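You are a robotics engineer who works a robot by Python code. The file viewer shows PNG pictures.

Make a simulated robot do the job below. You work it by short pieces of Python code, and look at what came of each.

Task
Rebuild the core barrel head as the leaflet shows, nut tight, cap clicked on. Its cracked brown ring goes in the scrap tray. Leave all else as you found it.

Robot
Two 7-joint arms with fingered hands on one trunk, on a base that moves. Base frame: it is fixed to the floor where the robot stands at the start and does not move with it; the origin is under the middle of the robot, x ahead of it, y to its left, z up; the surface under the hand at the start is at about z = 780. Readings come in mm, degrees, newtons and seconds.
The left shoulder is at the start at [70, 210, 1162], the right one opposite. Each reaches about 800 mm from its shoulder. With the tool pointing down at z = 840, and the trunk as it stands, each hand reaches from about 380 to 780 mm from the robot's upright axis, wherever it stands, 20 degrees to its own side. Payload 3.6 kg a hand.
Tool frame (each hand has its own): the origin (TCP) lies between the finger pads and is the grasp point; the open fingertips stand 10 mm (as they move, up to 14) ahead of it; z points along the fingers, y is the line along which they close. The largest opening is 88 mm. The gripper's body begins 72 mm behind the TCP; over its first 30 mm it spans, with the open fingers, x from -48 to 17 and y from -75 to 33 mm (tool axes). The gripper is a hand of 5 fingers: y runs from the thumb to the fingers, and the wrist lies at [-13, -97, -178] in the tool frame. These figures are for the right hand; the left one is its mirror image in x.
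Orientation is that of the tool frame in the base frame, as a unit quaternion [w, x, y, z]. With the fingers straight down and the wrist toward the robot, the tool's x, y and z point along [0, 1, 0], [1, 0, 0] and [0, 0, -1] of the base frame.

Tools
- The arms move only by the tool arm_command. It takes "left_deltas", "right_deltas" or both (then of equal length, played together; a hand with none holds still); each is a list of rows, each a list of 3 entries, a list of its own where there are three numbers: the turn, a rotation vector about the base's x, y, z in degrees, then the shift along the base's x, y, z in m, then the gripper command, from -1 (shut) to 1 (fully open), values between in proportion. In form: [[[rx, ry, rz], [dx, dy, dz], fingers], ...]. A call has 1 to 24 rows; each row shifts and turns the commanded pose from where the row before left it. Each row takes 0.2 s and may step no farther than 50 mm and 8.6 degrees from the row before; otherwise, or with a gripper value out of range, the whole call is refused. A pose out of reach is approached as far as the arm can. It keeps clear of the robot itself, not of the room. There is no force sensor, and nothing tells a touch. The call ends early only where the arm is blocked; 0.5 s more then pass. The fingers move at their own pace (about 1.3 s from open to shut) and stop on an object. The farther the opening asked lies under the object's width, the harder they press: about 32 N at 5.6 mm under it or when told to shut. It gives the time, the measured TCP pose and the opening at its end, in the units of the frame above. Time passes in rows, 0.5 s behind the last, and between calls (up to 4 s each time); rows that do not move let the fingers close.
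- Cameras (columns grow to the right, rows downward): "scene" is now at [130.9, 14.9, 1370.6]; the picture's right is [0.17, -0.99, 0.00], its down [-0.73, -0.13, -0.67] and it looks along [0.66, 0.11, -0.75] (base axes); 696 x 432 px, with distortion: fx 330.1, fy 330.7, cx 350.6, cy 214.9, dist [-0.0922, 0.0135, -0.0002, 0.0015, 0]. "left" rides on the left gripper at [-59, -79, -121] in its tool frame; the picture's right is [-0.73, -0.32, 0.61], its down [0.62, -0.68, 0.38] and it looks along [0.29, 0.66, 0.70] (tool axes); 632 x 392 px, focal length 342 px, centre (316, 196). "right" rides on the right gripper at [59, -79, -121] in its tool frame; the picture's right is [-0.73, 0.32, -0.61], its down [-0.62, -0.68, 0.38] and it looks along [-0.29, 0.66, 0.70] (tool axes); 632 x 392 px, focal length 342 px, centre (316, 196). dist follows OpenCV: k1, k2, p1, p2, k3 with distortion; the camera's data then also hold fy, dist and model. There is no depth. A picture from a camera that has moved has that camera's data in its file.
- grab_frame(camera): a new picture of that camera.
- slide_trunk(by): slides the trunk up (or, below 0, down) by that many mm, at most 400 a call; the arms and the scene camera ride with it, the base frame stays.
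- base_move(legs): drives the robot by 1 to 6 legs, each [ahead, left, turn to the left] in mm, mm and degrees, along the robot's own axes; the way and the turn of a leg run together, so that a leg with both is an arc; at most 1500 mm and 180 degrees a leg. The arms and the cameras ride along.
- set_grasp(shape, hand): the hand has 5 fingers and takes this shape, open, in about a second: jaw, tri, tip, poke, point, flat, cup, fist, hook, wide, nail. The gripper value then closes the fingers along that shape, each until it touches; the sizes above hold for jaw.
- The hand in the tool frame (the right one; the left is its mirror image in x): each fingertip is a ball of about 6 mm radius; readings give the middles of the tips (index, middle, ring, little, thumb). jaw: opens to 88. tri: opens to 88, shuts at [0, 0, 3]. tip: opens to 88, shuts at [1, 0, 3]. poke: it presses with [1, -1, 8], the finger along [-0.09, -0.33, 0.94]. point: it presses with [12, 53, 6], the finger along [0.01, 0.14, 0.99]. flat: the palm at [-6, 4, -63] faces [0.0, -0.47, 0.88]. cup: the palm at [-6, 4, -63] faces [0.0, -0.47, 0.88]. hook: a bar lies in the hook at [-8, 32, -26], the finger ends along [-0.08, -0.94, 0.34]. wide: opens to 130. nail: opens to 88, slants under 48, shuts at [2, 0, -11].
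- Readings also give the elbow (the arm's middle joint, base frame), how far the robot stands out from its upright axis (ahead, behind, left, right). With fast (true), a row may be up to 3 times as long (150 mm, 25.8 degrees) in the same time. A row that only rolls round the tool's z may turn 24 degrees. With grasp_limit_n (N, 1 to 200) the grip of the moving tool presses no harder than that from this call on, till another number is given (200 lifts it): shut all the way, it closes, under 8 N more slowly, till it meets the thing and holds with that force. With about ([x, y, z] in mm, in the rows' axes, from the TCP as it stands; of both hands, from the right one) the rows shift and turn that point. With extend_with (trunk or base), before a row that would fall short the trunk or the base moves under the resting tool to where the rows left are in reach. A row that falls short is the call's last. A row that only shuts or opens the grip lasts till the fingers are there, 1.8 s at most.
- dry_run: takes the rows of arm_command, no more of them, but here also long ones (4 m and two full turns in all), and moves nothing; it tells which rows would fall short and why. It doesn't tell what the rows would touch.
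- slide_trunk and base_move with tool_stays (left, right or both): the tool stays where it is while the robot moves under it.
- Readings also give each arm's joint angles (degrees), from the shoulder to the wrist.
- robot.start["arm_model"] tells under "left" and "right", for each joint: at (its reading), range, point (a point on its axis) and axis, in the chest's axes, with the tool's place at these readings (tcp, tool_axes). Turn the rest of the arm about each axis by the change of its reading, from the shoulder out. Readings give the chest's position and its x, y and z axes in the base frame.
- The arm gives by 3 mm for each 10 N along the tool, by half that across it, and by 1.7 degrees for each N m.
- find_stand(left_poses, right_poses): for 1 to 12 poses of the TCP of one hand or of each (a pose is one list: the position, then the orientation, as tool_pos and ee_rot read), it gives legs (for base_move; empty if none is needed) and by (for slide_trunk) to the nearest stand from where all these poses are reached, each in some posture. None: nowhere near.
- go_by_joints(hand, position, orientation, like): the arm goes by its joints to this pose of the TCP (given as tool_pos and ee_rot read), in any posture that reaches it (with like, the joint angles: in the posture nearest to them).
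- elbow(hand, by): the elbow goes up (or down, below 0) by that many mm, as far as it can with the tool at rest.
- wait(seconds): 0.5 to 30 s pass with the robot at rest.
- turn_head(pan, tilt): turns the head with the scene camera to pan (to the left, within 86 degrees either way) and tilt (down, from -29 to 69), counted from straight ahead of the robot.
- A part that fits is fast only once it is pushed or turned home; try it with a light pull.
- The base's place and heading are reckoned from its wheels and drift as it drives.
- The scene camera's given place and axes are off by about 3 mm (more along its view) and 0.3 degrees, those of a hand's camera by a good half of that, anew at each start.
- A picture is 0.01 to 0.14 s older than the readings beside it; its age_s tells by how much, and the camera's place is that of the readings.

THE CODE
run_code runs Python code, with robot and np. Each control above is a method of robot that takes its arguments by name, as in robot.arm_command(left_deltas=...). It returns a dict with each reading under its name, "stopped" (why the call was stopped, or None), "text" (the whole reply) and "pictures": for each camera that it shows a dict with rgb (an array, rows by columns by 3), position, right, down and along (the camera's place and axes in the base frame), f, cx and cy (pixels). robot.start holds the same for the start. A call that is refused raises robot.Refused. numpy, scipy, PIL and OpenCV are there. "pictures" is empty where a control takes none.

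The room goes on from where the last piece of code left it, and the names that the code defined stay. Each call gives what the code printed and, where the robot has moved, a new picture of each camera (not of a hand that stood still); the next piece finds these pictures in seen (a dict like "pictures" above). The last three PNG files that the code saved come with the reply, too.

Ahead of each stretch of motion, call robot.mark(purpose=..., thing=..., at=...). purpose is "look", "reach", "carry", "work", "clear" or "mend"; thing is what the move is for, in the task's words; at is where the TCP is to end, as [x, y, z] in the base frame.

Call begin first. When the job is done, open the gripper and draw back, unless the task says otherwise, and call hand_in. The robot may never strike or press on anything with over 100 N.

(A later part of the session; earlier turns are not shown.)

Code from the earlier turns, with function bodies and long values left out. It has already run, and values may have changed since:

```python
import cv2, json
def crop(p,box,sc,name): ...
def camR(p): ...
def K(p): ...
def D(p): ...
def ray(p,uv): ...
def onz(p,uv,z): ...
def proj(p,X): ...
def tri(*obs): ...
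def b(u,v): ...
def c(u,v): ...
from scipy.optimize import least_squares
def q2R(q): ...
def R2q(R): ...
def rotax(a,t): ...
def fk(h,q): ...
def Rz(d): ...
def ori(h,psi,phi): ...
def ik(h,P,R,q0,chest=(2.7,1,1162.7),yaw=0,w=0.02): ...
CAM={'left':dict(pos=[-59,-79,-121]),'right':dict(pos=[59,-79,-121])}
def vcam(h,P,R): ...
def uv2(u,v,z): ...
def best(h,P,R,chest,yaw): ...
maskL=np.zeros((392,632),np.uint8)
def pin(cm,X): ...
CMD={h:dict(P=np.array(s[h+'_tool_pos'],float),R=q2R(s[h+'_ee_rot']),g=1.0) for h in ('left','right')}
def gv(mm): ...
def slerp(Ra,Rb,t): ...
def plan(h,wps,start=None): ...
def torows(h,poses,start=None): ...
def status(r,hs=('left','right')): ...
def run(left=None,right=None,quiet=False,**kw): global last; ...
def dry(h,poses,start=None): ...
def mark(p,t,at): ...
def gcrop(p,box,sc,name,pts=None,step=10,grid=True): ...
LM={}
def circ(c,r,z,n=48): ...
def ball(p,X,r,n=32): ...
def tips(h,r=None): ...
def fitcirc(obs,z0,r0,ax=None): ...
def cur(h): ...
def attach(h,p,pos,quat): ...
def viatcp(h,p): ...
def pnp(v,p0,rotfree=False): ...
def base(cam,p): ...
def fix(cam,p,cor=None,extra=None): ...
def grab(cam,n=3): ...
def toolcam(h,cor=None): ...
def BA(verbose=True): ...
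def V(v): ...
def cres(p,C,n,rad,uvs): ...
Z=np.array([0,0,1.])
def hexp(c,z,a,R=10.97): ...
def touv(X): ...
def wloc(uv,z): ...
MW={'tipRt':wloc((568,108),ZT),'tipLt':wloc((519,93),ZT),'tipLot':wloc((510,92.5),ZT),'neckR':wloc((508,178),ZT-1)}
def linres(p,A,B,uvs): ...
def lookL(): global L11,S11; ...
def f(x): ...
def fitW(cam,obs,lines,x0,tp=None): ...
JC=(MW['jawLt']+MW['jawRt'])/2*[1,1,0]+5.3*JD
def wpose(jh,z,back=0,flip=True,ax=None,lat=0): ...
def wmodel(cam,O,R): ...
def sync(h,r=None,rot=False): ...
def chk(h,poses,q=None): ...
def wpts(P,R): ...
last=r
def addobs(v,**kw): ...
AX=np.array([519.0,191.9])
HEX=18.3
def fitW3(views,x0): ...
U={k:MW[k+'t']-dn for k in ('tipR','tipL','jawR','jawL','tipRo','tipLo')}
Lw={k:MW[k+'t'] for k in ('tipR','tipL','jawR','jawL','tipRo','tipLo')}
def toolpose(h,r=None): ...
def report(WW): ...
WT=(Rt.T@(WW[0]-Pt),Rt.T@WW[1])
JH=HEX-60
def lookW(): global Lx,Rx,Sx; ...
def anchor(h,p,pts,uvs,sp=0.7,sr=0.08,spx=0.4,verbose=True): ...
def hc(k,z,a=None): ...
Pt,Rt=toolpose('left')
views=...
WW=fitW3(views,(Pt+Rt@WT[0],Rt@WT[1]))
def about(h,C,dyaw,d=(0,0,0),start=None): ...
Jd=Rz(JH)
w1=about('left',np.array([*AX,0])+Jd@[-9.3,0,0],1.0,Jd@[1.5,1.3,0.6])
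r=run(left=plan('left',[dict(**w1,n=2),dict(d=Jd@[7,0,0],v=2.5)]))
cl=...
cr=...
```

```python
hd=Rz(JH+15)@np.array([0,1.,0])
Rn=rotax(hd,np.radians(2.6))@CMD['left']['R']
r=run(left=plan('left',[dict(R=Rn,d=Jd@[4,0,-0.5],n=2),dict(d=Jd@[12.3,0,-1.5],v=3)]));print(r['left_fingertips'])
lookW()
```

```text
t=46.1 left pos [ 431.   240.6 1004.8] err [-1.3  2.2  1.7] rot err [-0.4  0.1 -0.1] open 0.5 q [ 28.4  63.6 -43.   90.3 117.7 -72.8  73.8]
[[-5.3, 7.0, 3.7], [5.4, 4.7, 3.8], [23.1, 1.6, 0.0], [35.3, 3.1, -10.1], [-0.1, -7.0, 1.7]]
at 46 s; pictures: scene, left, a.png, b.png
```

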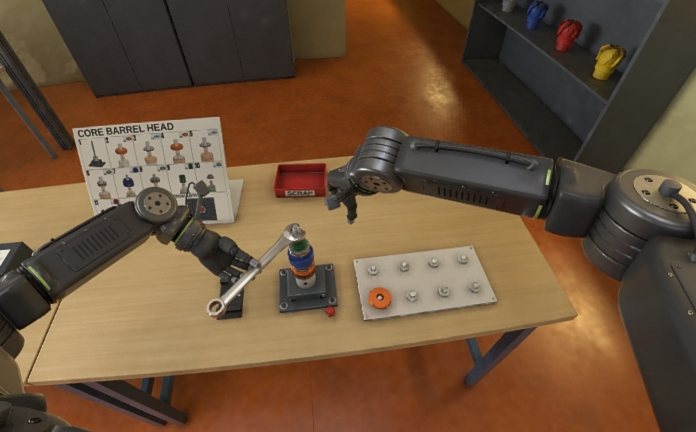

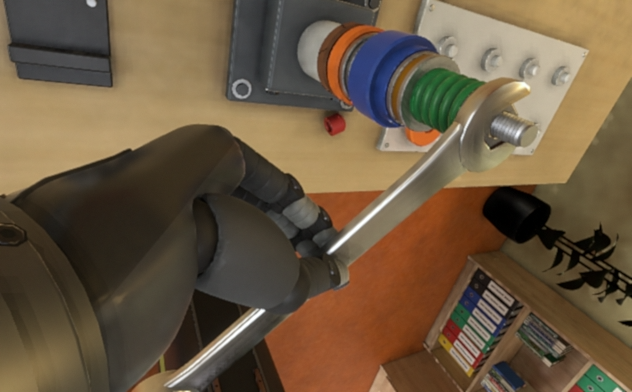

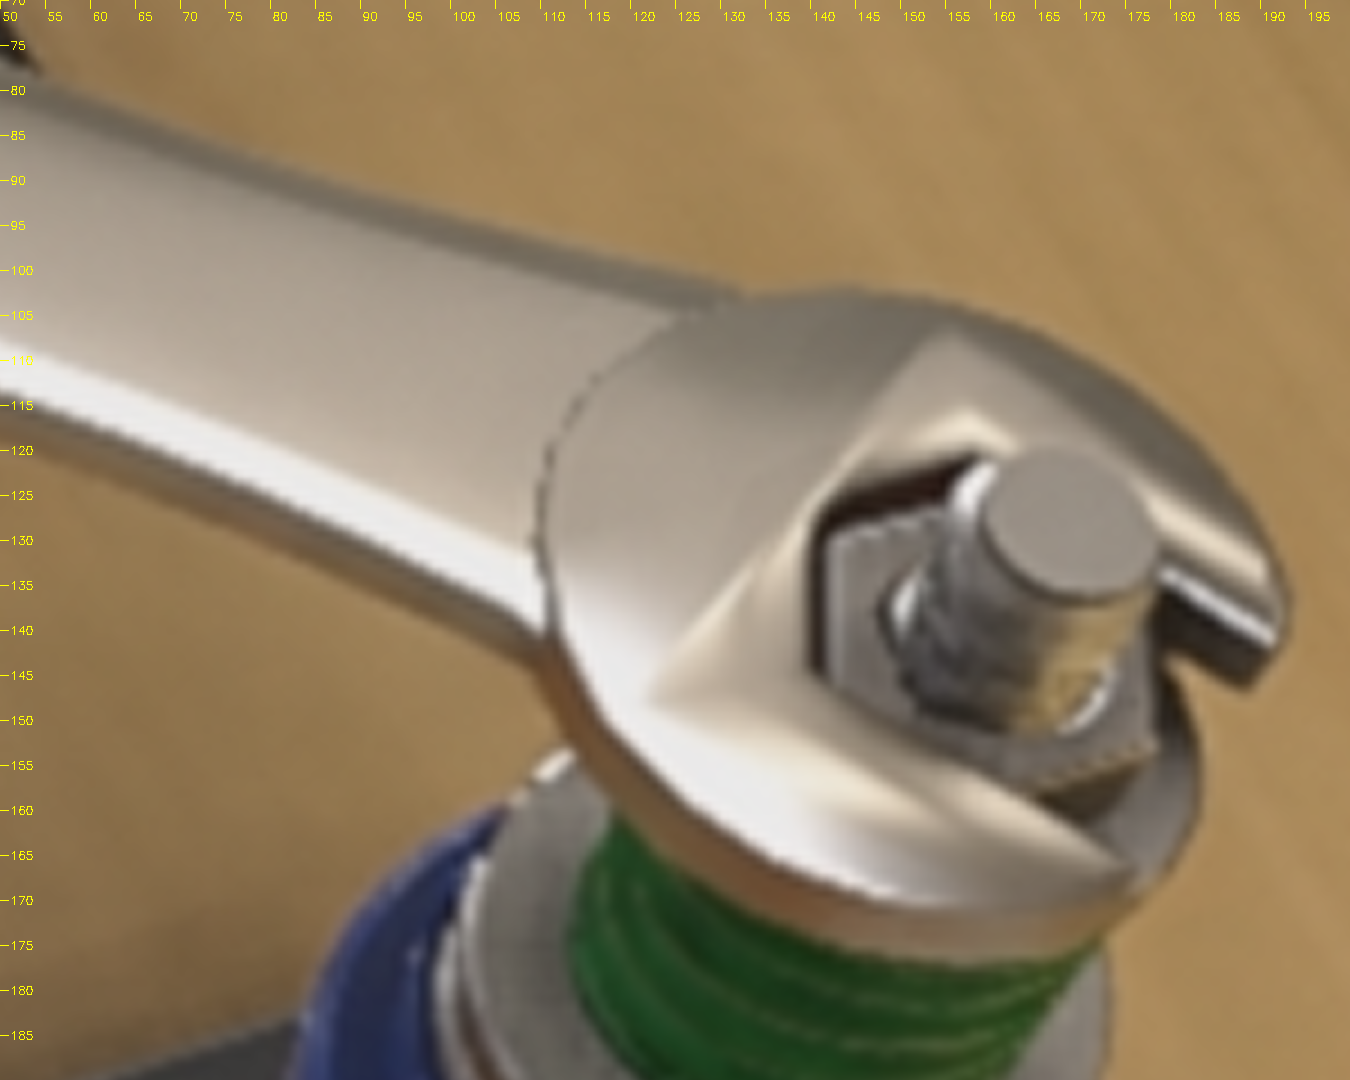

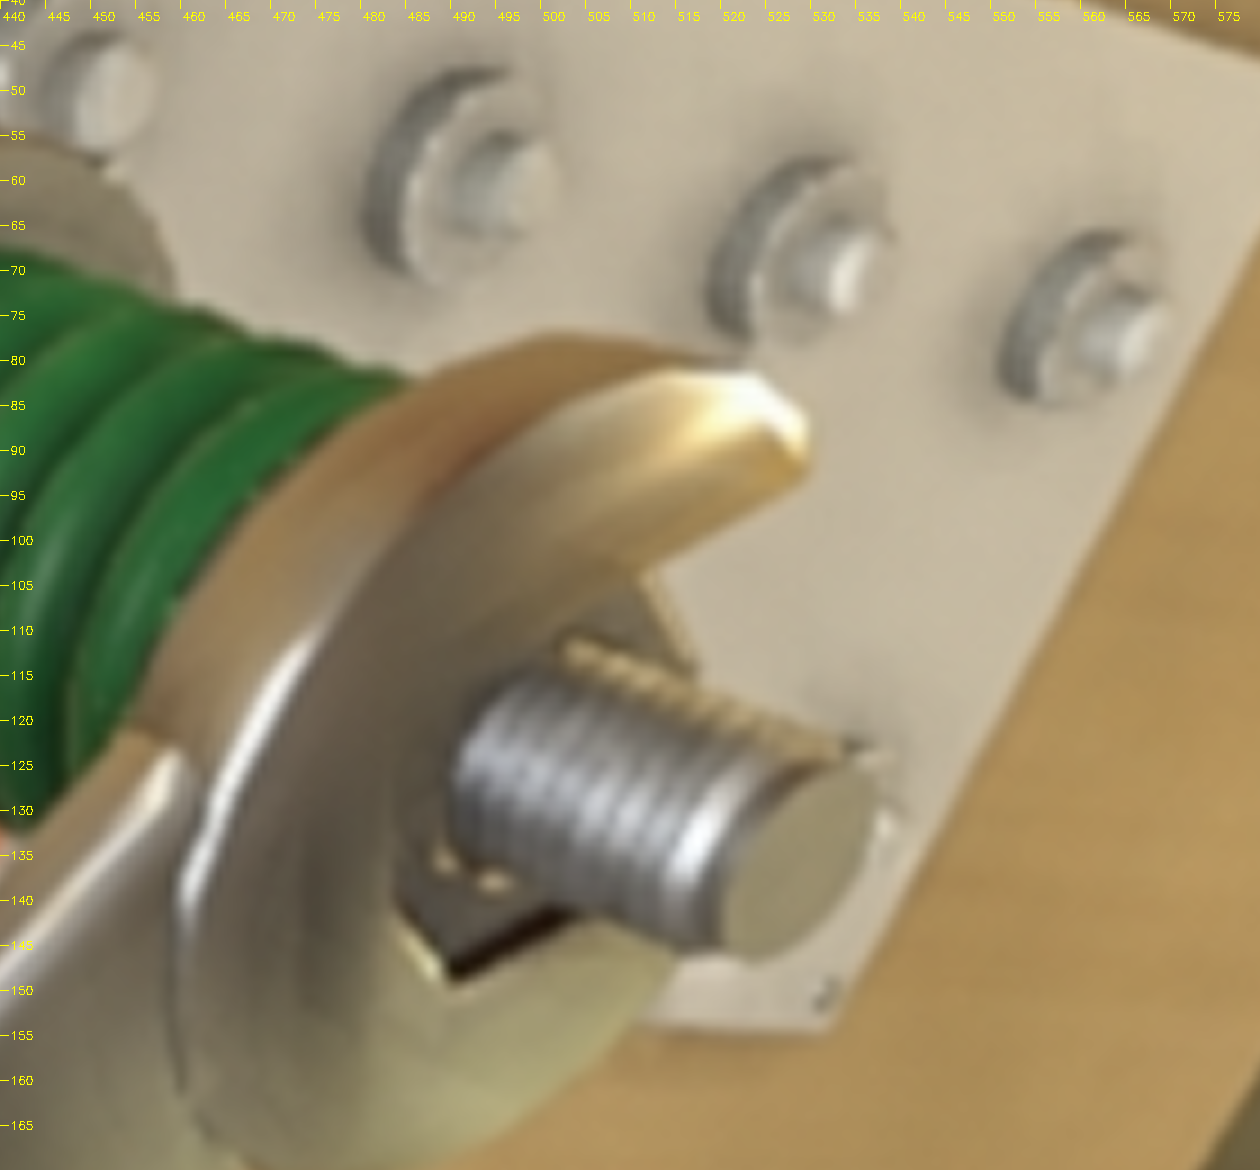

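```python
def turnW(deg,step=1.5,dz=0):
    n=int(np.ceil(abs(deg)/step));c=dict(CMD['left']);wps=[]
    for i in range(1,n+1): wps.append(about('left',AX,deg*i/n,(0,0,dz*i/n),start=c))
    return plan('left',wps)
mark('work','nut',about('left',AX,45)['P'])
Rn=rotax(hd,np.radians(2.0))@CMD['left']['R']
r=run(left=plan('left',[dict(R=Rn,d=Jd@[0.5,0,-1],n=2)]),quiet=True)
Wstart=dict(CMD['left'])
r=run(left=turnW(6));print(r['left_fingertips'])
lookW();gcrop(Lx,(160,60,560,392),3,'c.png',step=20)
```

```text
t=48.3 left pos [ 427.7  230.4 1003. ] err [-0.7  1.6  0.9] rot err [-0.4  0.   0.1] open 0.1 q [ 27.5  67.2 -45.9  96.1 118.4 -64.5  80.2]
[[-4.2, 5.6, 2.7], [11.3, 3.3, 3.1], [22.7, 3.1, -0.2], [35.3, 3.1, -10.1], [0.9, -7.1, 2.6]]
at 48 s; pictures: scene, left, a.png, b.png, c.png
```

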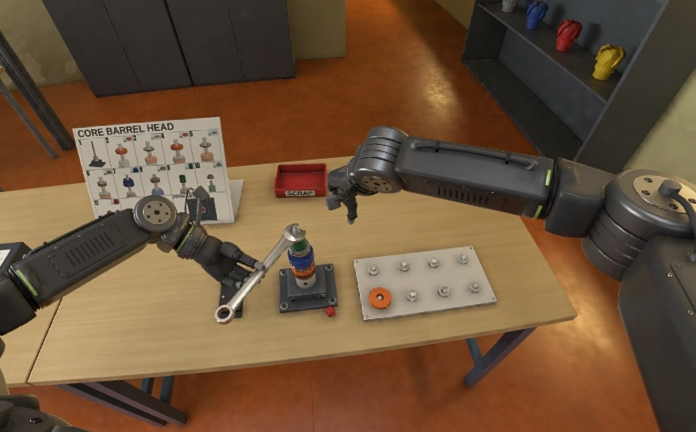

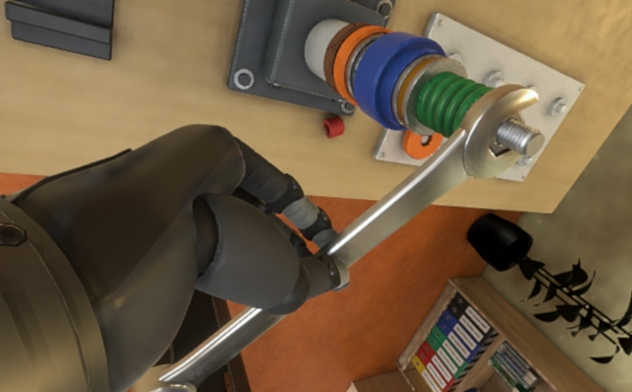

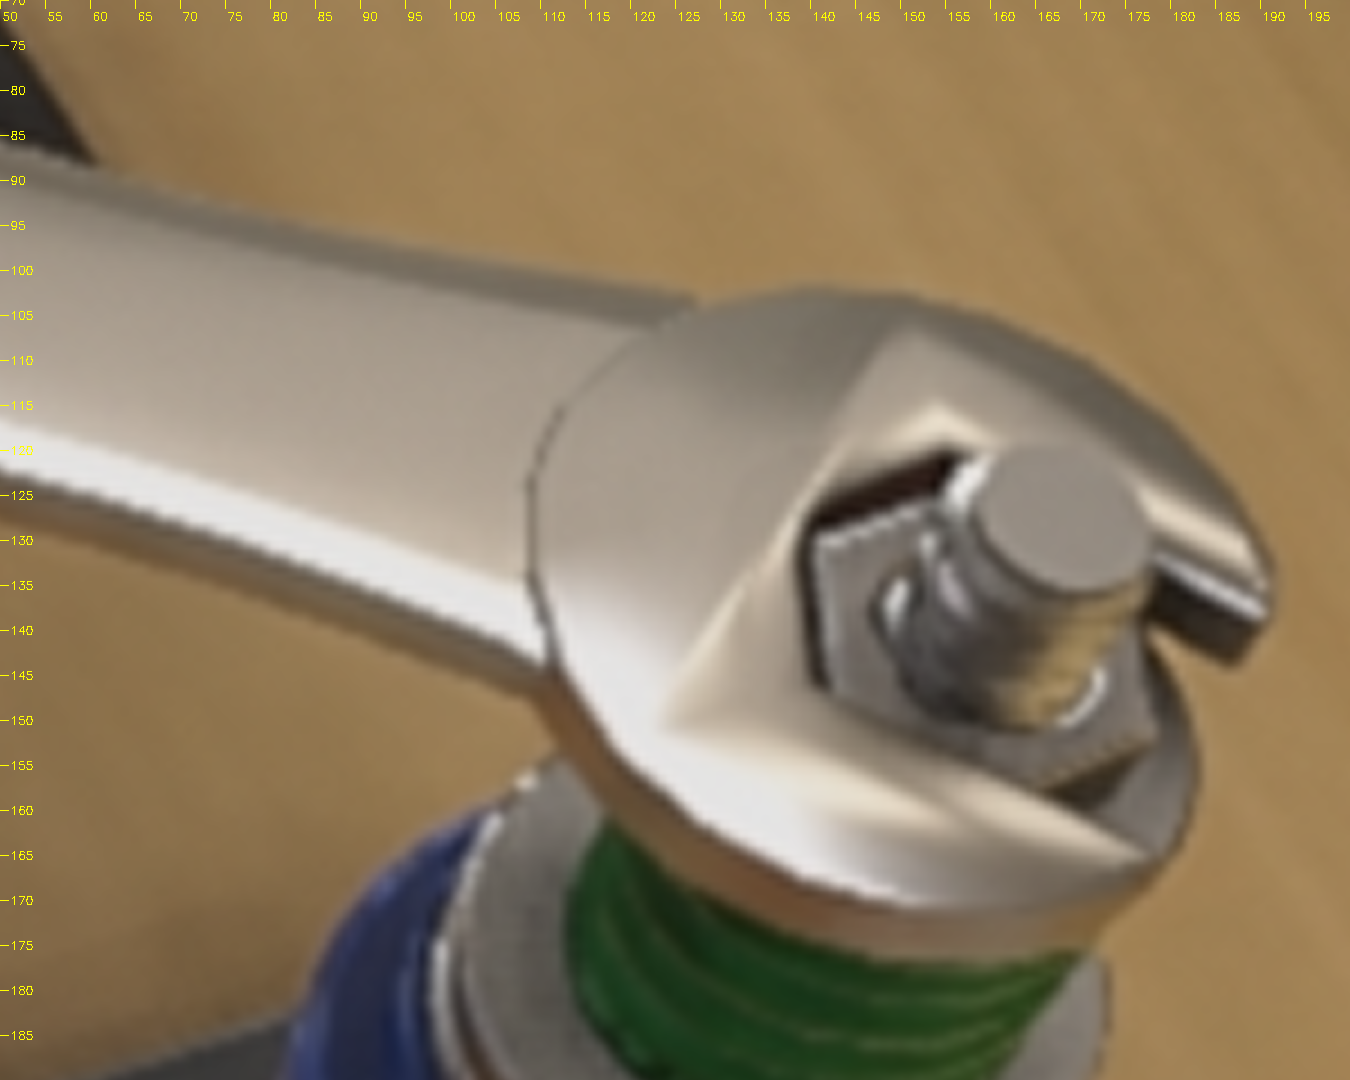

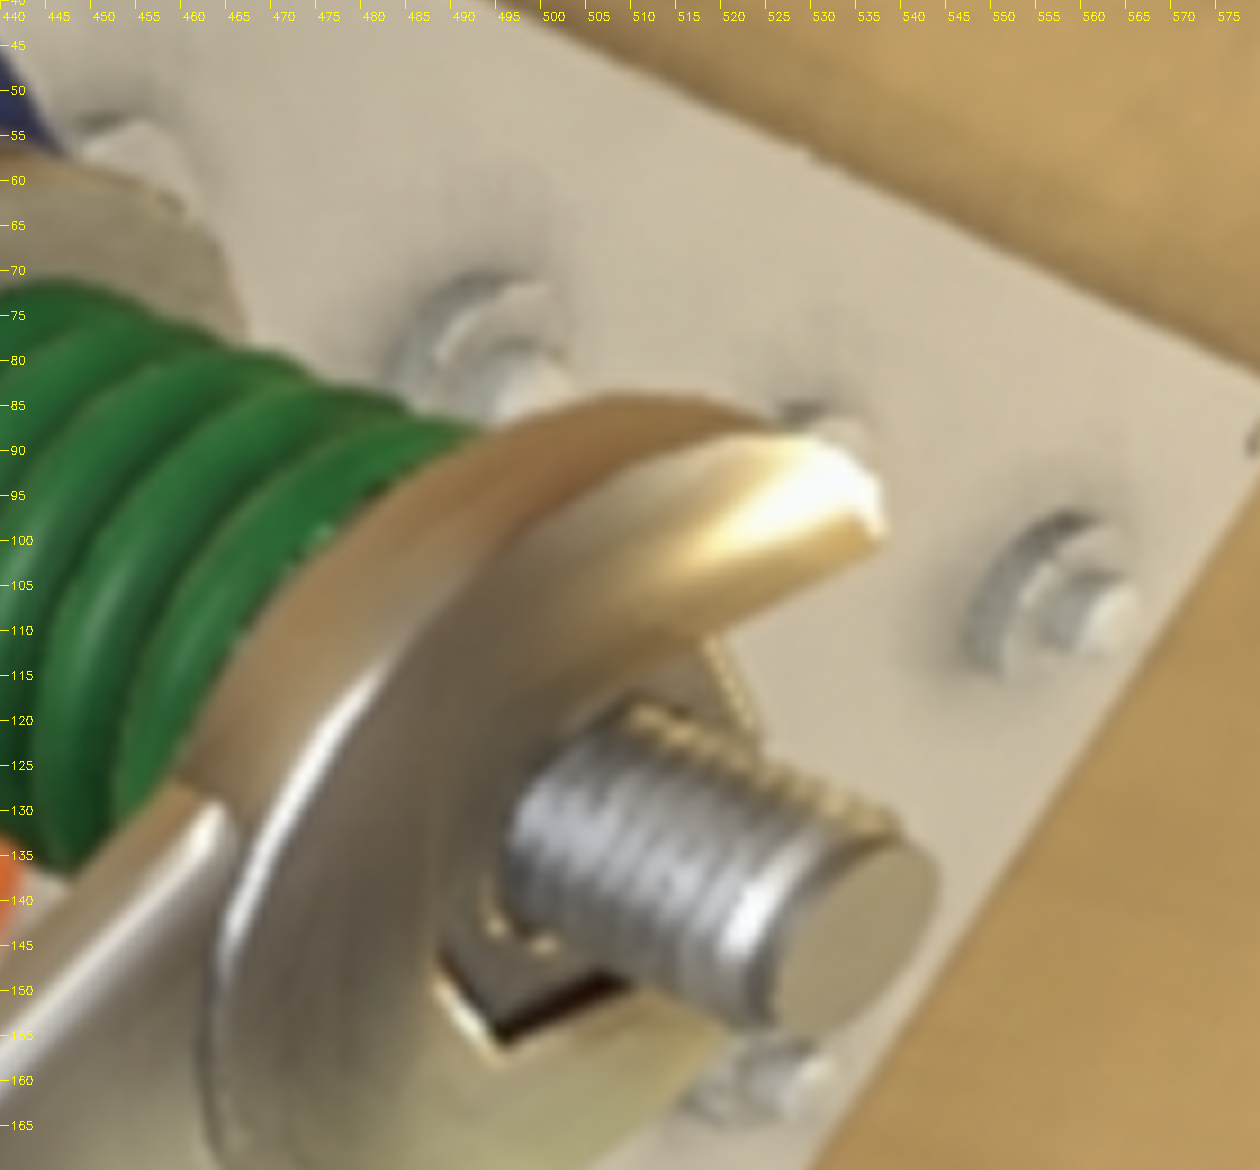

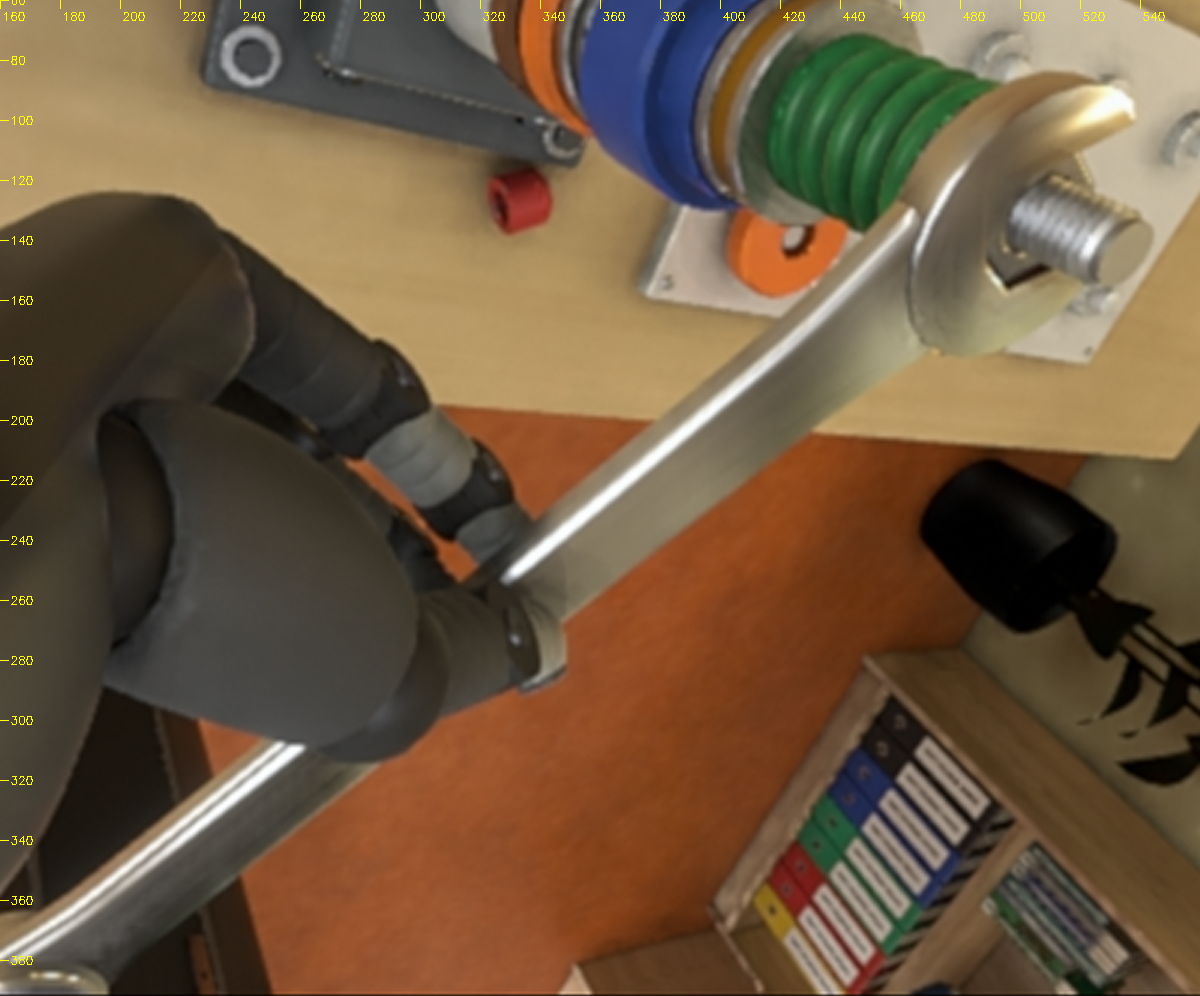

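```python
r=run(left=turnW(24,2.4));print(r['left_fingertips'])
lookW()
```

```text
t=50.9 left pos [ 419.3  189.4 1001.7] err [-1.9  0.7 -0.4] rot err [-0.5 -0.2 -0.2] open 0.3 q [ 19.7  75.2 -50.  117.2 102.4 -31.4 113. ]
[[-5.5, 5.6, 2.7], [10.1, 5.4, 3.0], [22.7, 3.1, -0.2], [35.3, 3.1, -10.1], [-0.6, -7.2, 1.9]]
at 51 s; pictures: scene, left, a.png, b.png
```

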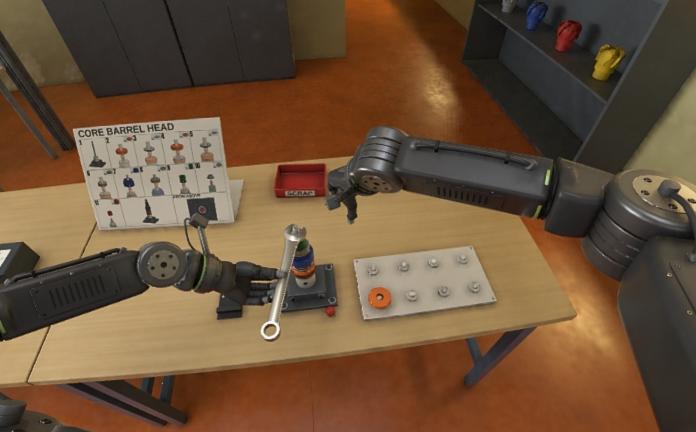

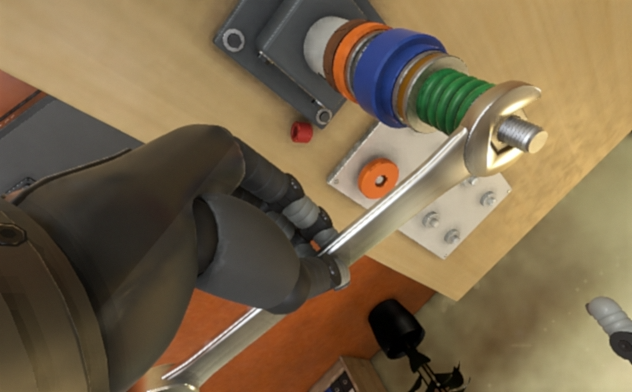

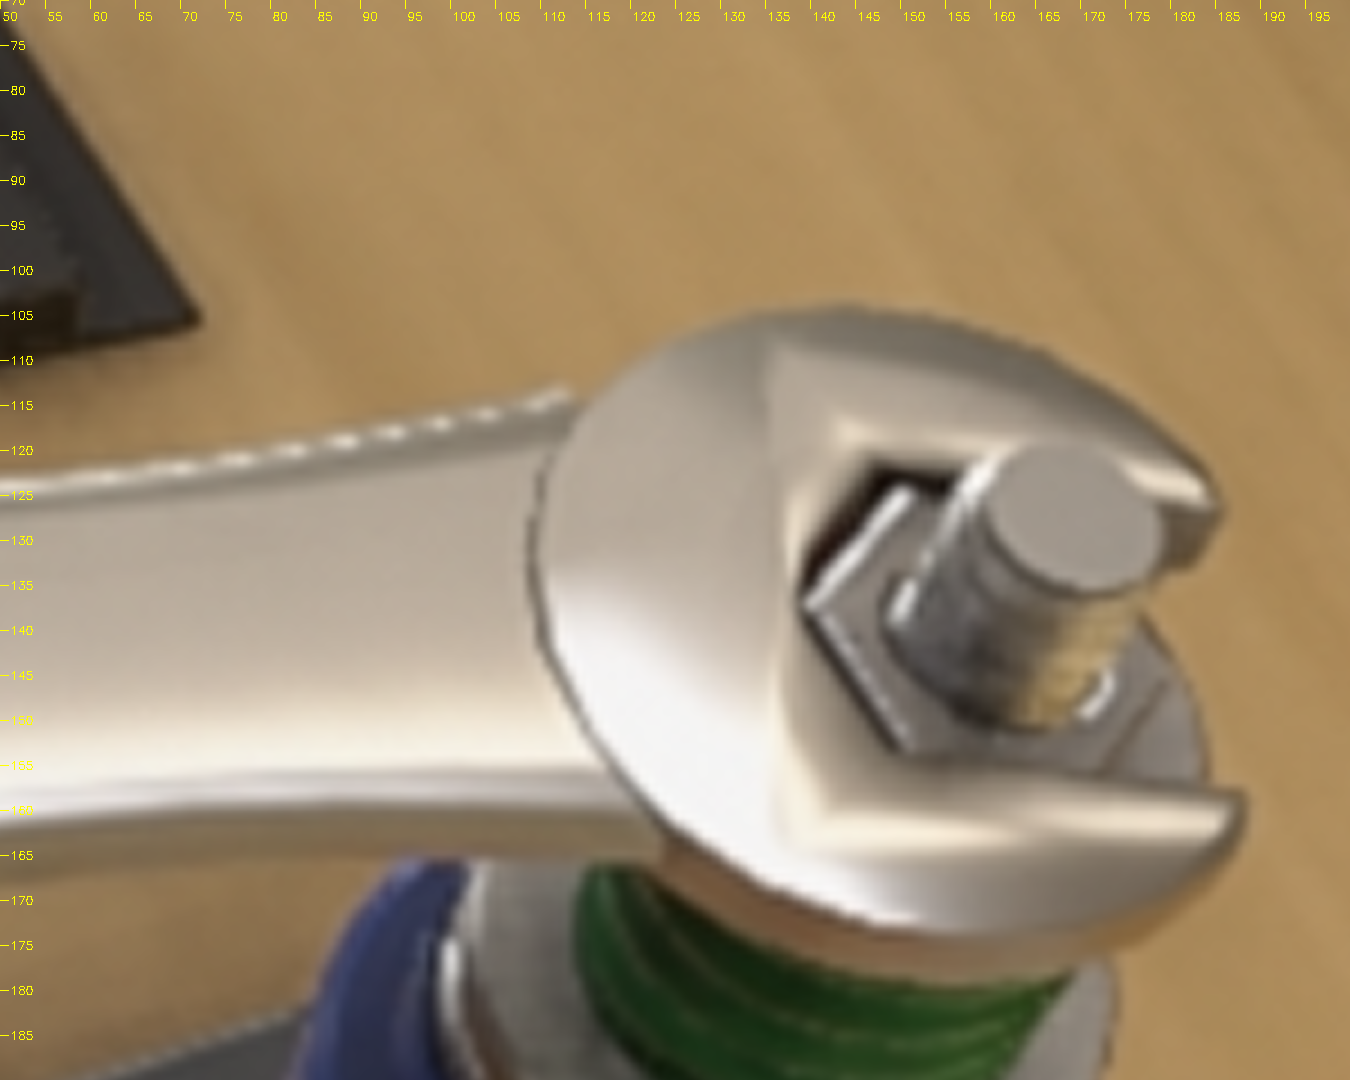

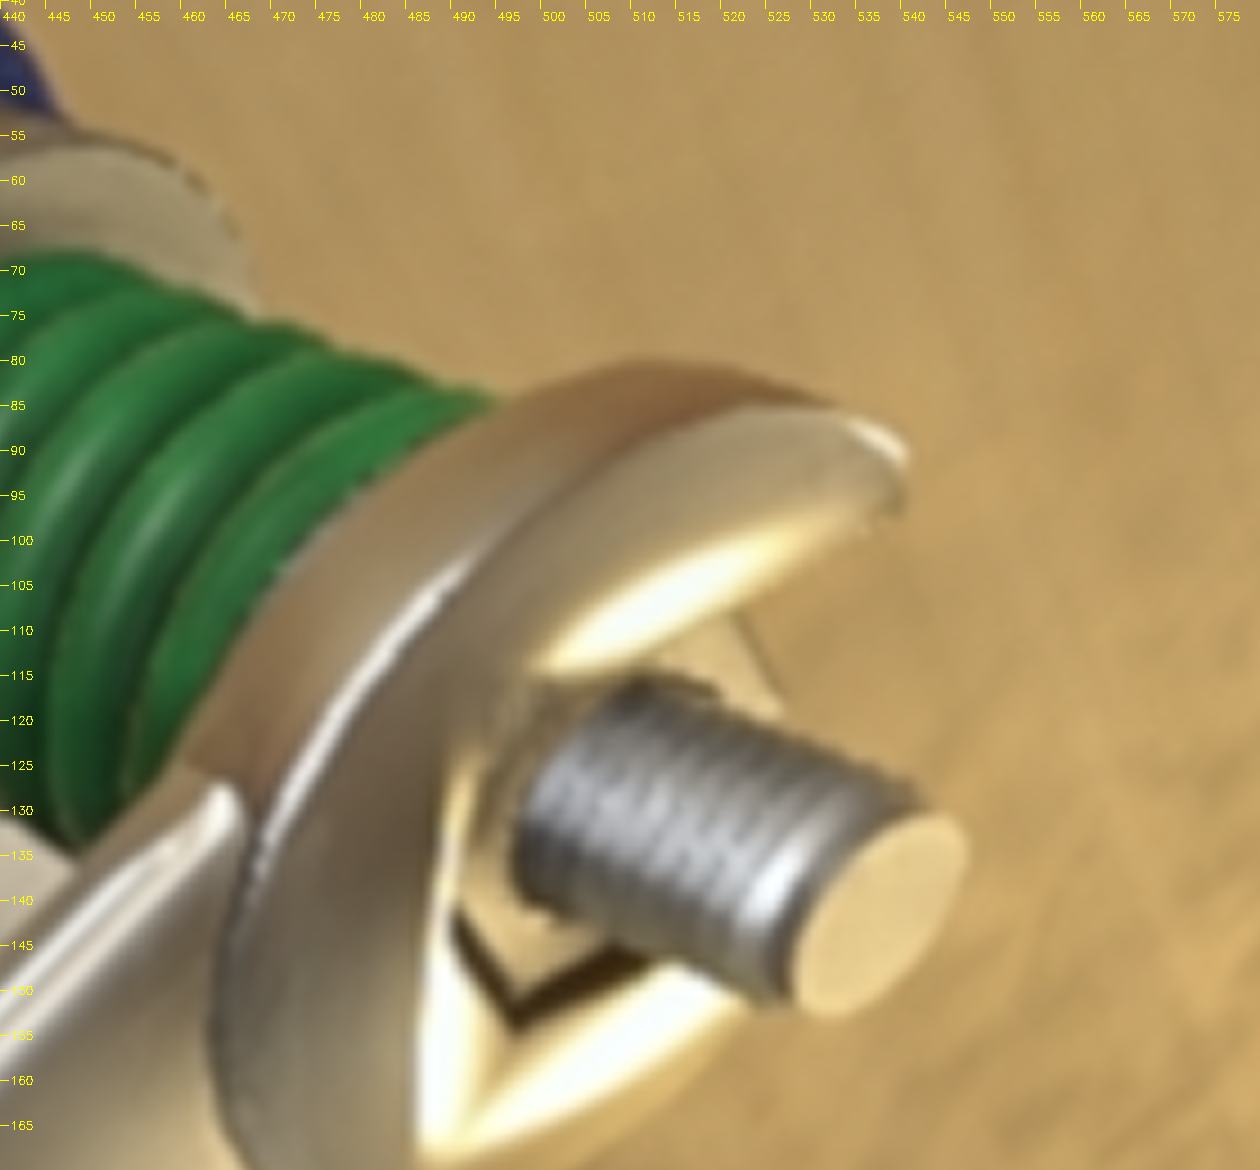

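```python
pl=turnW(42,3);dry('left',pl)
r=run(left=pl);print(r['left_fingertips'])
lookW()
```

```text
every row is in reach
left fingertips at the last pose, as now bent (base frame): [[454.0, 129.0, 998.0], [446.0, 116.0, 996.0], [436.0, 107.0, 996.0], [421.0, 101.0, 994.0], [450.0, 122.0, 1010.0]]
t=54.2 left pos [ 448.   121.8 1004.9] err [-0.4 -2.3  2.8] rot err [-0.3 -0.2 -0.2] open 0.3 q [-10.8  23.3 -17.2 133.7  14.8 -65.3 172.4]
[[-5.5, 5.6, 2.7], [10.1, 5.4, 3.0], [22.7, 3.1, -0.2], [35.3, 3.1, -10.1], [-1.9, -7.3, 1.9]]
at 54 s; pictures: scene, left, a.png, b.png
```

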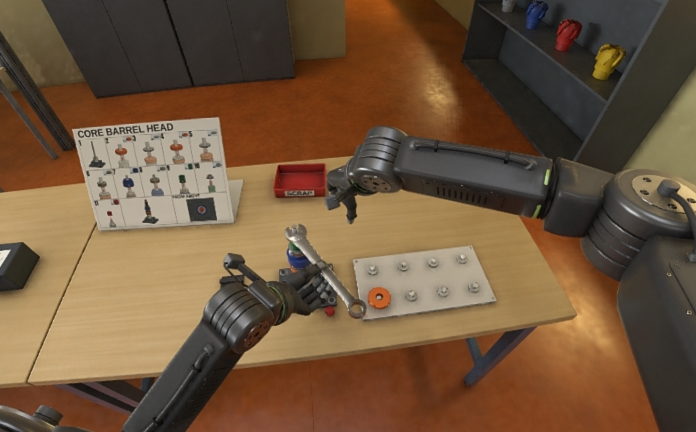

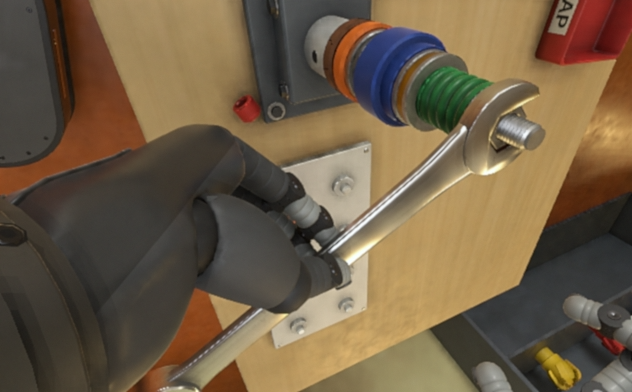

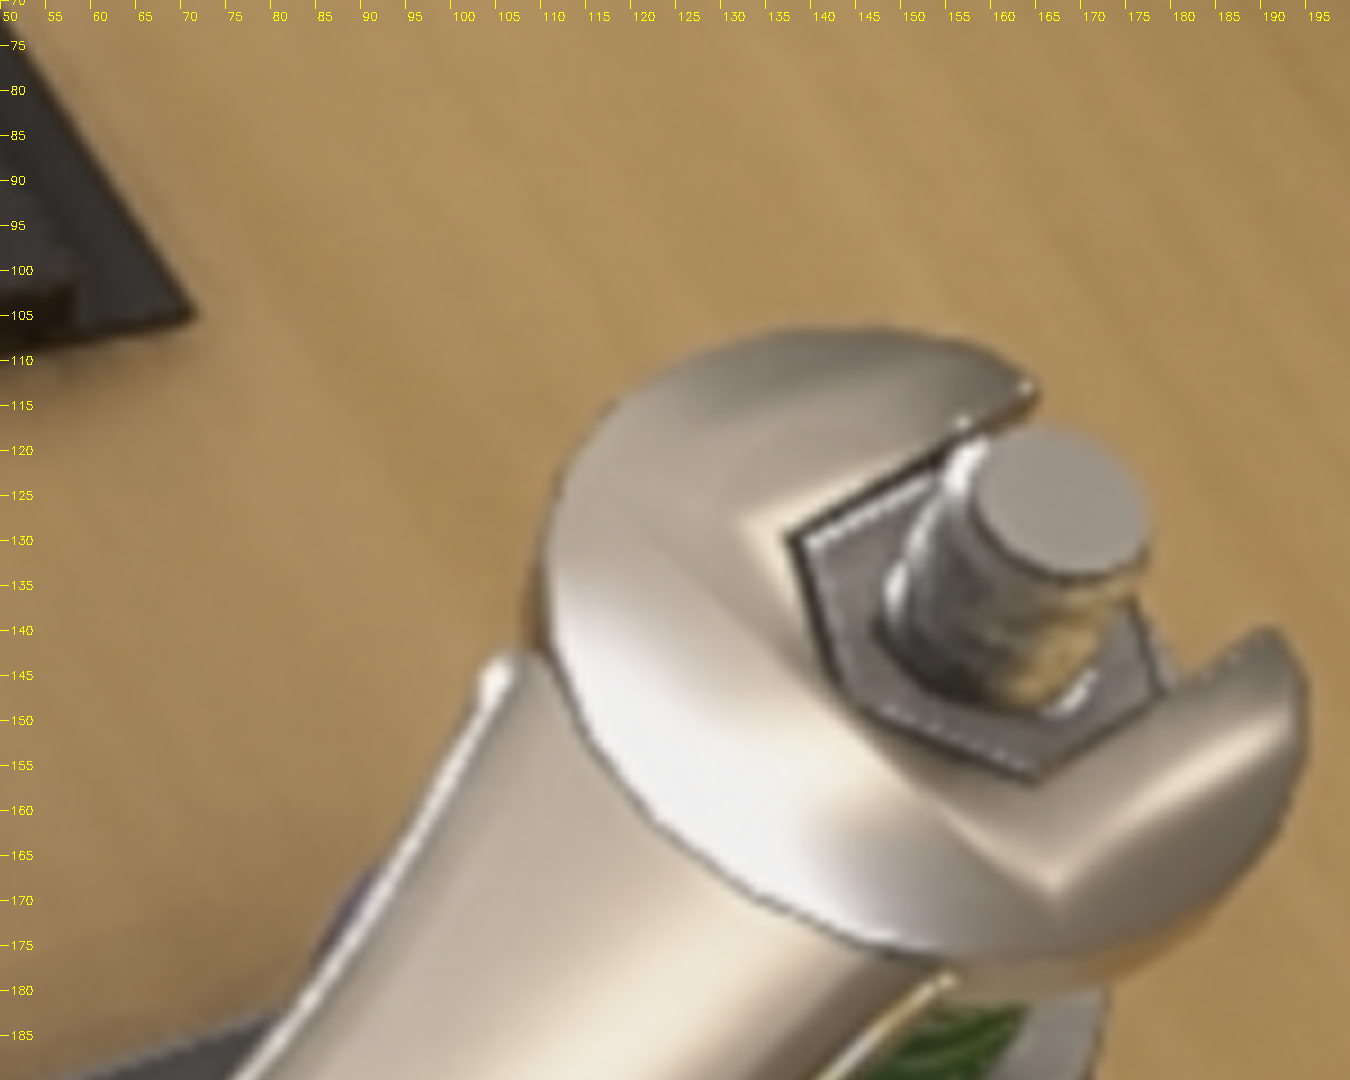

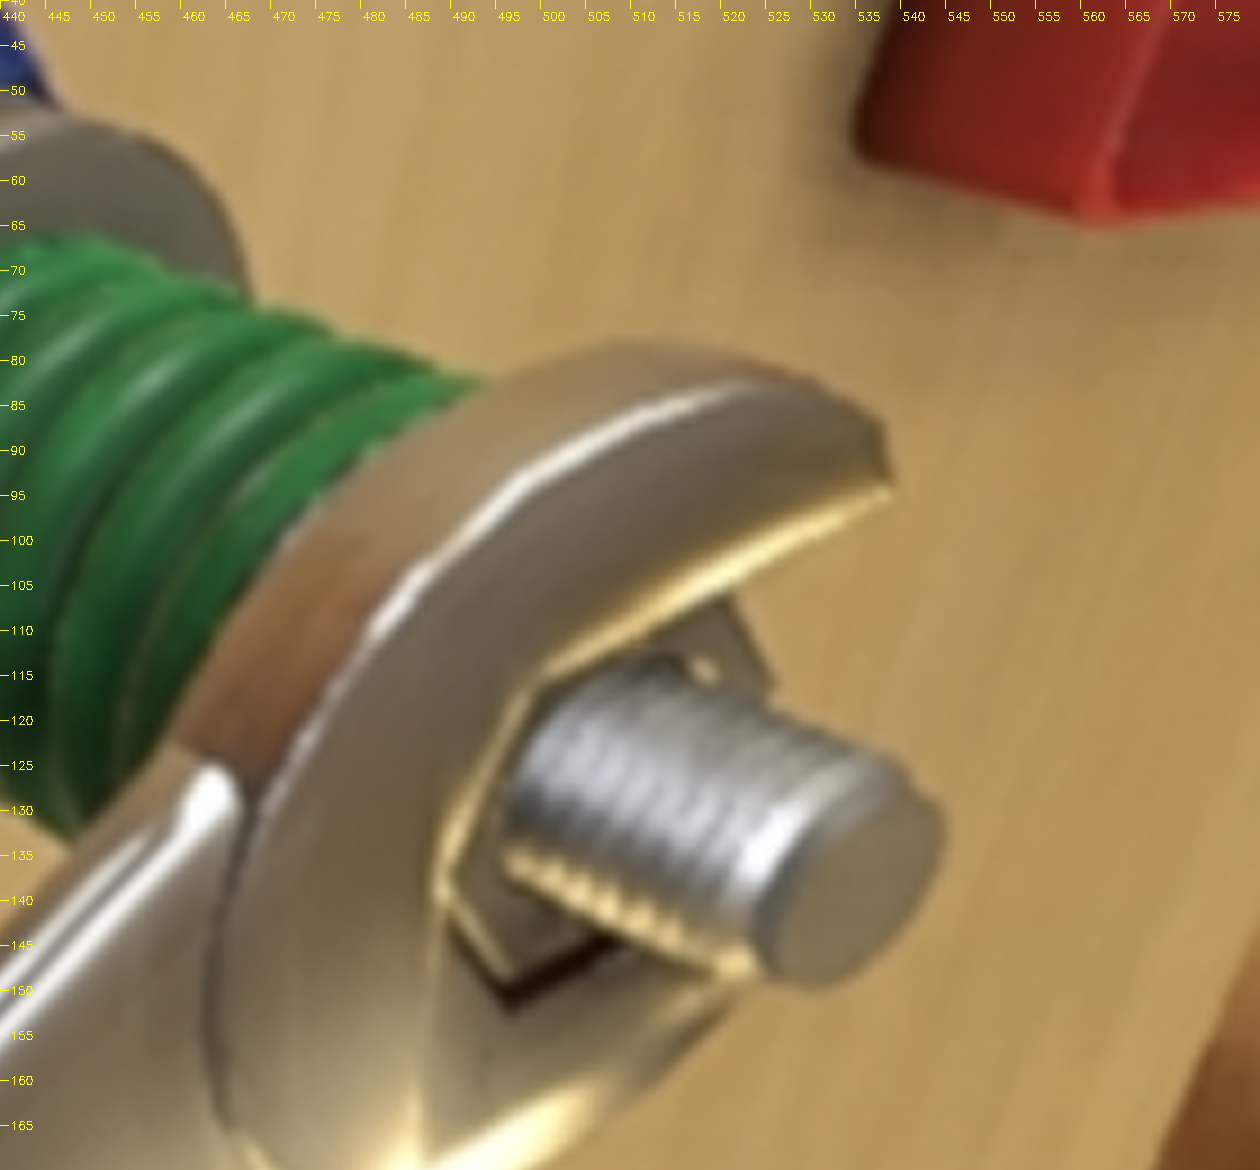

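```python
Pt,Rt=toolpose('left')
obs=[(U['tipR'],(539,95)),(U['jawL'],(497,153)),(U['jawR'],(500,116)),(U['tipRo'],(538,87.5)),(MW['neckRm'],(461.5,124))]
WT=fitW(toolcam('left'),obs,[((-60,-8.3,1.5),(45,-8.3,1.5),[(335,237),(250,308),(175,371)])],WT,last['left_fingertips']);print(WT[0],np.round(WT[1],3).tolist());report((Pt+Rt@WT[0],Rt@WT[1]))
mW=maskL.copy();cv2.line(mW,(330,255),(490,135),1,48);cv2.circle(mW,(500,128),52,1,-1)
gp=np.array([[AX[0]+a,AX[1]+bb,z] for z in (850,880,920,960,1000,1045) for a,bb in ((25,0),(-25,0),(0,25),(0,-25))])
res=[];ch=np.array(last['chest position'])
for jh in range(-60,31,10):
  for roll in (0,15,30):
    for pit in (-30,-15,0,15):
      _,R=wpose(jh,1000,0);hdv=Rz(jh+15)@np.array([1.,0,0]);R=rotax(np.cross(Z,hdv),np.radians(-pit))@rotax(hdv,np.radians(-roll))@R
      for x in range(320,481,20):
        for y in range(240,441,25):
          for z in (880,910,940,970):
            cm=vcam('left',(x,y,z),R);uv,dd=pin(cm,gp)
            if not ((uv[:,0]>3)&(uv[:,0]<628)&(uv[:,1]>3)&(uv[:,1]<388)&(dd>0)).all(): continue
            u=uv.astype(int)
            if mW[u[:,1],u[:,0]].any(): continue
            w=wpts(np.array([x,y,z]),R)
            if np.linalg.norm(w[:,:2]-AX,axis=1).min()<95 or w[:,2].min()<825: continue
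            res.append((np.linalg.norm(cm['position'][:2]-AX)+1.2*abs(cm['position'][2]-950),jh,roll,pit,x,y,z,cm['position'],R))
res.sort(key=lambda t:t[0]);print(len(res))
for t in res[:40:2]:
    q,e,m=ik('left',t[4:7],t[8],np.array([11,70,-35,110,109,-48,94.]),ch);print(round(t[0]),t[1:8],q,round(e,1),round(m))
```

```text
res [-0.2 -0.8 -0.   0.2 -0.8 -0.6 -0.1 -0.1  0.7  0.7 -1.5 -0.3  1.1  0. ] sd [0.5 0.3 0.6 1.7 0.6 0.6]
[-0.2 -0.6  3.4] [[-0.973, 0.157, 0.168], [0.146, -0.146, 0.978], [0.179, 0.977, 0.12]]
jaw centre [ 519.8  189.9 1007.3] heading 30.6 pitch 1.7 roll 1.7 axis ahead/left of jaw [0.4 2.1]
13
434 (0, 15, 15, 380, 415, 910, array([350.7, 550.1, 982.1])) [-17.2  51.    3.9  66.3 133.  -67.4  44.8] 0.0 14
439 (-10, 15, 15, 420, 440, 910, array([414.6, 578.1, 982.1])) [ 26.1  58.4 -60.2  34.  164.  -81.   26.6] 0.7 0
470 (10, 15, 15, 320, 415, 910, array([267.7, 542.9, 982.1])) [-35.9  39.3  24.   81.3 125.8 -62.4  49.7] 0.0 19
493 (0, 15, 0, 360, 440, 940, array([ 348.5,  579.8, 1007.9])) [-24.7  62.    3.5  70.  139.  -69.9  58.8] 0.0 11
502 (0, 15, 0, 340, 440, 940, array([ 328.5,  579.8, 1007.9])) [-31.1  60.5   9.5  72.6 138.  -70.4  58.4] 0.0 11
524 (0, 15, -15, 340, 440, 970, array([ 344.7,  584.2, 1029.1])) [-37.4  69.   11.7  77.  141.  -72.9  74.3] 0.0 8
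543 (10, 15, -15, 320, 440, 970, array([ 299.6,  582.8, 1029.1])) [-46.4  55.3  29.5  86.7 129.3 -69.8  85.3] 0.0 11
at 54 s; pictures: none, as the robot has not moved
```

```python
gp=np.array([[AX[0]+a,AX[1]+bb,z] for z in (865,895,1000,1040) for a,bb in ((22,0),(-22,0),(0,22),(0,-22))])
res=[]
for jh in range(-60,41,10):
  for roll in (-15,0,15,30):
    for pit in (-15,0,15,30):
      _,R=wpose(jh,1000,0);hdv=Rz(jh+15)@np.array([1.,0,0]);R=rotax(np.cross(Z,hdv),np.radians(-pit))@rotax(hdv,np.radians(-roll))@R
      M=CAM['left']['R']@R.T;off=R@CAM['left']['pos'];w0=wpts(np.zeros(3),R)
      for x in range(300,501,20):
        for y in range(220,441,20):
          for z in (870,900,930,960,990):
            P=np.array([x,y,z]);w=w0+P
            if np.linalg.norm(w[:,:2]-AX,axis=1).min()<85 or w[:,2].min()<825: continue
            cc=(gp-P-off)@M.T;uv=cc[:,:2]/cc[:,2:]*341.9+[316,196]
            if not ((uv[:,0]>3)&(uv[:,0]<628)&(uv[:,1]>3)&(uv[:,1]<388)&(cc[:,2]>0)).all(): continue
            u=uv.astype(int)
            if mW[u[:,1],u[:,0]].any(): continue
            res.append((np.linalg.norm((P+off)[:2]-AX)+0.8*abs((P+off)[2]-970),jh,roll,pit,x,y,z,P+off,R))
res.sort(key=lambda t:t[0]);print(len(res))
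for t in res[:45:3]:
    q,e,m=ik('left',t[4:7],t[8],np.array([11,70,-35,110,109,-48,94.]),ch);print(round(t[0]),t[1:8],q,round(e,1),round(m))
```

```text
1992
241 (-30, 30, -15, 500, 280, 960, array([569.9, 417.5, 982.3])) [ 55.4  51.1 -92.3  48.6 164.  -81.   64.9] 18.4 0
251 (30, 30, -15, 420, 220, 960, array([335.9, 349.3, 982.3])) [-28.3  44.   -9.4 114.6 106.8 -11.3 114.4] 0.0 29
252 (-20, 30, 0, 480, 280, 960, array([518.2, 428.2, 989.8])) [ 29.5  50.7 -49.2  54.2 147.  -79.3  59.4] 0.0 2
256 (10, 30, -15, 440, 260, 960, array([405.2, 410.3, 982.3])) [-17.1  42.7  -0.2  96.5 119.2 -49.2  99.9] 0.0 32
258 (30, 30, 0, 420, 220, 960, array([331. , 344.5, 989.8])) [-29.7  27.3   1.  112.6  97.8 -22.   98.2] 0.0 31
261 (-30, 30, -15, 500, 300, 960, array([569.9, 437.5, 982.3])) [ 55.5  52.8 -92.5  48.3 164.  -81.   64.5] 24.8 0
261 (0, 30, -15, 460, 280, 960, array([451.8, 434. , 982.3])) [ -3.5  48.4 -10.   82.2 127.7 -61.7  92.1] 0.0 19
263 (10, 30, 0, 440, 260, 960, array([399. , 407.4, 989.8])) [-17.5  37.5   2.8  95.  118.5 -49.1  82.8] 0.0 32
264 (40, 30, 0, 420, 220, 960, array([310.8, 327.1, 989.8])) [-21.9  52.4 -28.5 116.  103.4  19.8 108.9] 0.0 28
265 (30, 30, -15, 420, 240, 960, array([335.9, 369.3, 982.3])) [-30.4  35.9   0.6 113.  101.8 -22.7 115.4] 0.0 31
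266 (-10, 30, 0, 440, 280, 960, array([451.9, 432.5, 989.8])) [  0.9  51.1 -17.7  75.8 136.2 -68.   68.3] 0.0 13
266 (10, 30, -15, 420, 260, 960, array([385.2, 410.3, 982.3])) [-21.8  41.3   3.5  99.4 118.1 -50.1  99.6] 0.0 31
267 (-30, 30, 0, 500, 300, 960, array([563.3, 439.3, 989.8])) [ 50.3  51.7 -84.7  46.1 164.  -81.   50.4] 24.7 0
268 (-40, 30, 15, 500, 320, 930, array([578.8, 449.8, 965.3])) [ 50.1  49.5 -87.2  40.8 164.  -81.   31.8] 59.9 0
271 (-20, 30, -15, 500, 280, 990, array([ 545. ,  427.6, 1012.3])) [ 38.8  54.1 -58.7  57.  148.4 -79.9  77.9] 0.0 1
at 54 s; pictures: none, as the robot has not moved
```

```python
def obspose(jh,roll,pit):
    _,R=wpose(jh,1000,0);hdv=Rz(jh+15)@np.array([1.,0,0]);return rotax(np.cross(Z,hdv),np.radians(-pit))@rotax(hdv,np.radians(-roll))@R
ROBS=obspose(10,30,0);POBS=np.array([435,265,960.])
print(pin(vcam('left',POBS,ROBS),np.array([[*AX,z] for z in (860,900,950,1000,1050)]))[0].ravel())
Rc=CMD['left']['R'].copy();jd=Rz(30.6)@np.array([1.,0,0])
pl=plan('left',[dict(d=-jd*22+[0,0,1],v=6),dict(d=-jd*22+[0,6,0],v=12,R=Rz(-4)@Rc),dict(P=(392,190,995),R=slerp(Rc,ROBS,0.6),v=25),dict(P=(405,245,975),R=ROBS,v=22),dict(P=POBS,v=15)])
dry('left',pl)
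print([int(np.linalg.norm(wpts(P,R)[:,:2]-AX,axis=1).min()) for P,R,g in pl])
```

```text
[326.5 137.2 356.9 171.7 399.7 220.4 449.1 276.5 506.8 342. ]
every row is in reach
left fingertips at the last pose, as now bent (base frame): [[442.0, 265.0, 957.0], [430.0, 256.0, 956.0], [418.0, 251.0, 956.0], [402.0, 250.0, 952.0], [435.0, 267.0, 968.0]]
[17, 14, 13, 13, 19, 25, 16, 19, 32, 48, 58, 69, 82, 89, 96, 105]
at 54 s; pictures: scene
```

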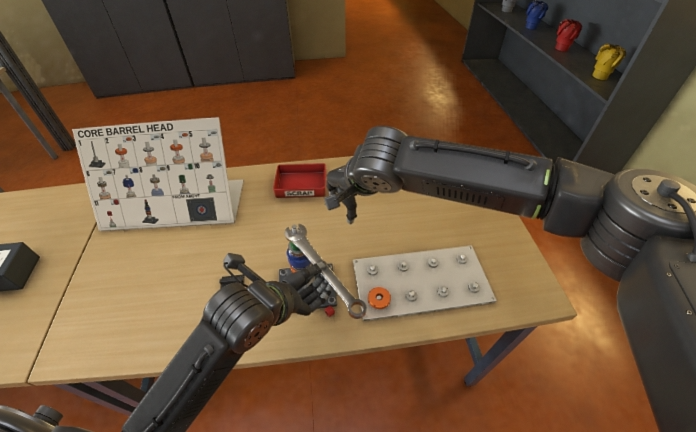

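```python
def byjaw(J,R): return np.array(J,float)-R@(WT[0]+WT[1]@JC)
J0=CMD['left']['P']+Rc@(WT[0]+WT[1]@JC);print(J0)
R1=Rz(-5)@Rc;R2_=slerp(Rc,ROBS,0.55)
pl=plan('left',[dict(d=-jd*24+[0,0,1],v=6),dict(P=byjaw(J0-jd*50+[0,4,1],R1),R=R1,v=14),dict(P=byjaw((462,215,1003),R2_),R=R2_,v=25),dict(P=byjaw((485,275,978),ROBS),R=ROBS,v=25),dict(P=POBS,v=20)])
dry('left',pl)
print([int(np.linalg.norm(wpts(P,R)[:,:2]-AX,axis=1).min()) for P,R,g in pl])
```

```text
[ 520.   192.5 1004.6]
every row is in reach
left fingertips at the last pose, as now bent (base frame): [[442.0, 265.0, 957.0], [430.0, 256.0, 957.0], [418.0, 251.0, 956.0], [402.0, 251.0, 952.0], [435.0, 267.0, 968.0]]
[18, 15, 13, 13, 14, 19, 26, 33, 29, 32, 41, 44, 53, 64, 76, 84, 93, 105]
at 54 s; pictures: scene
```

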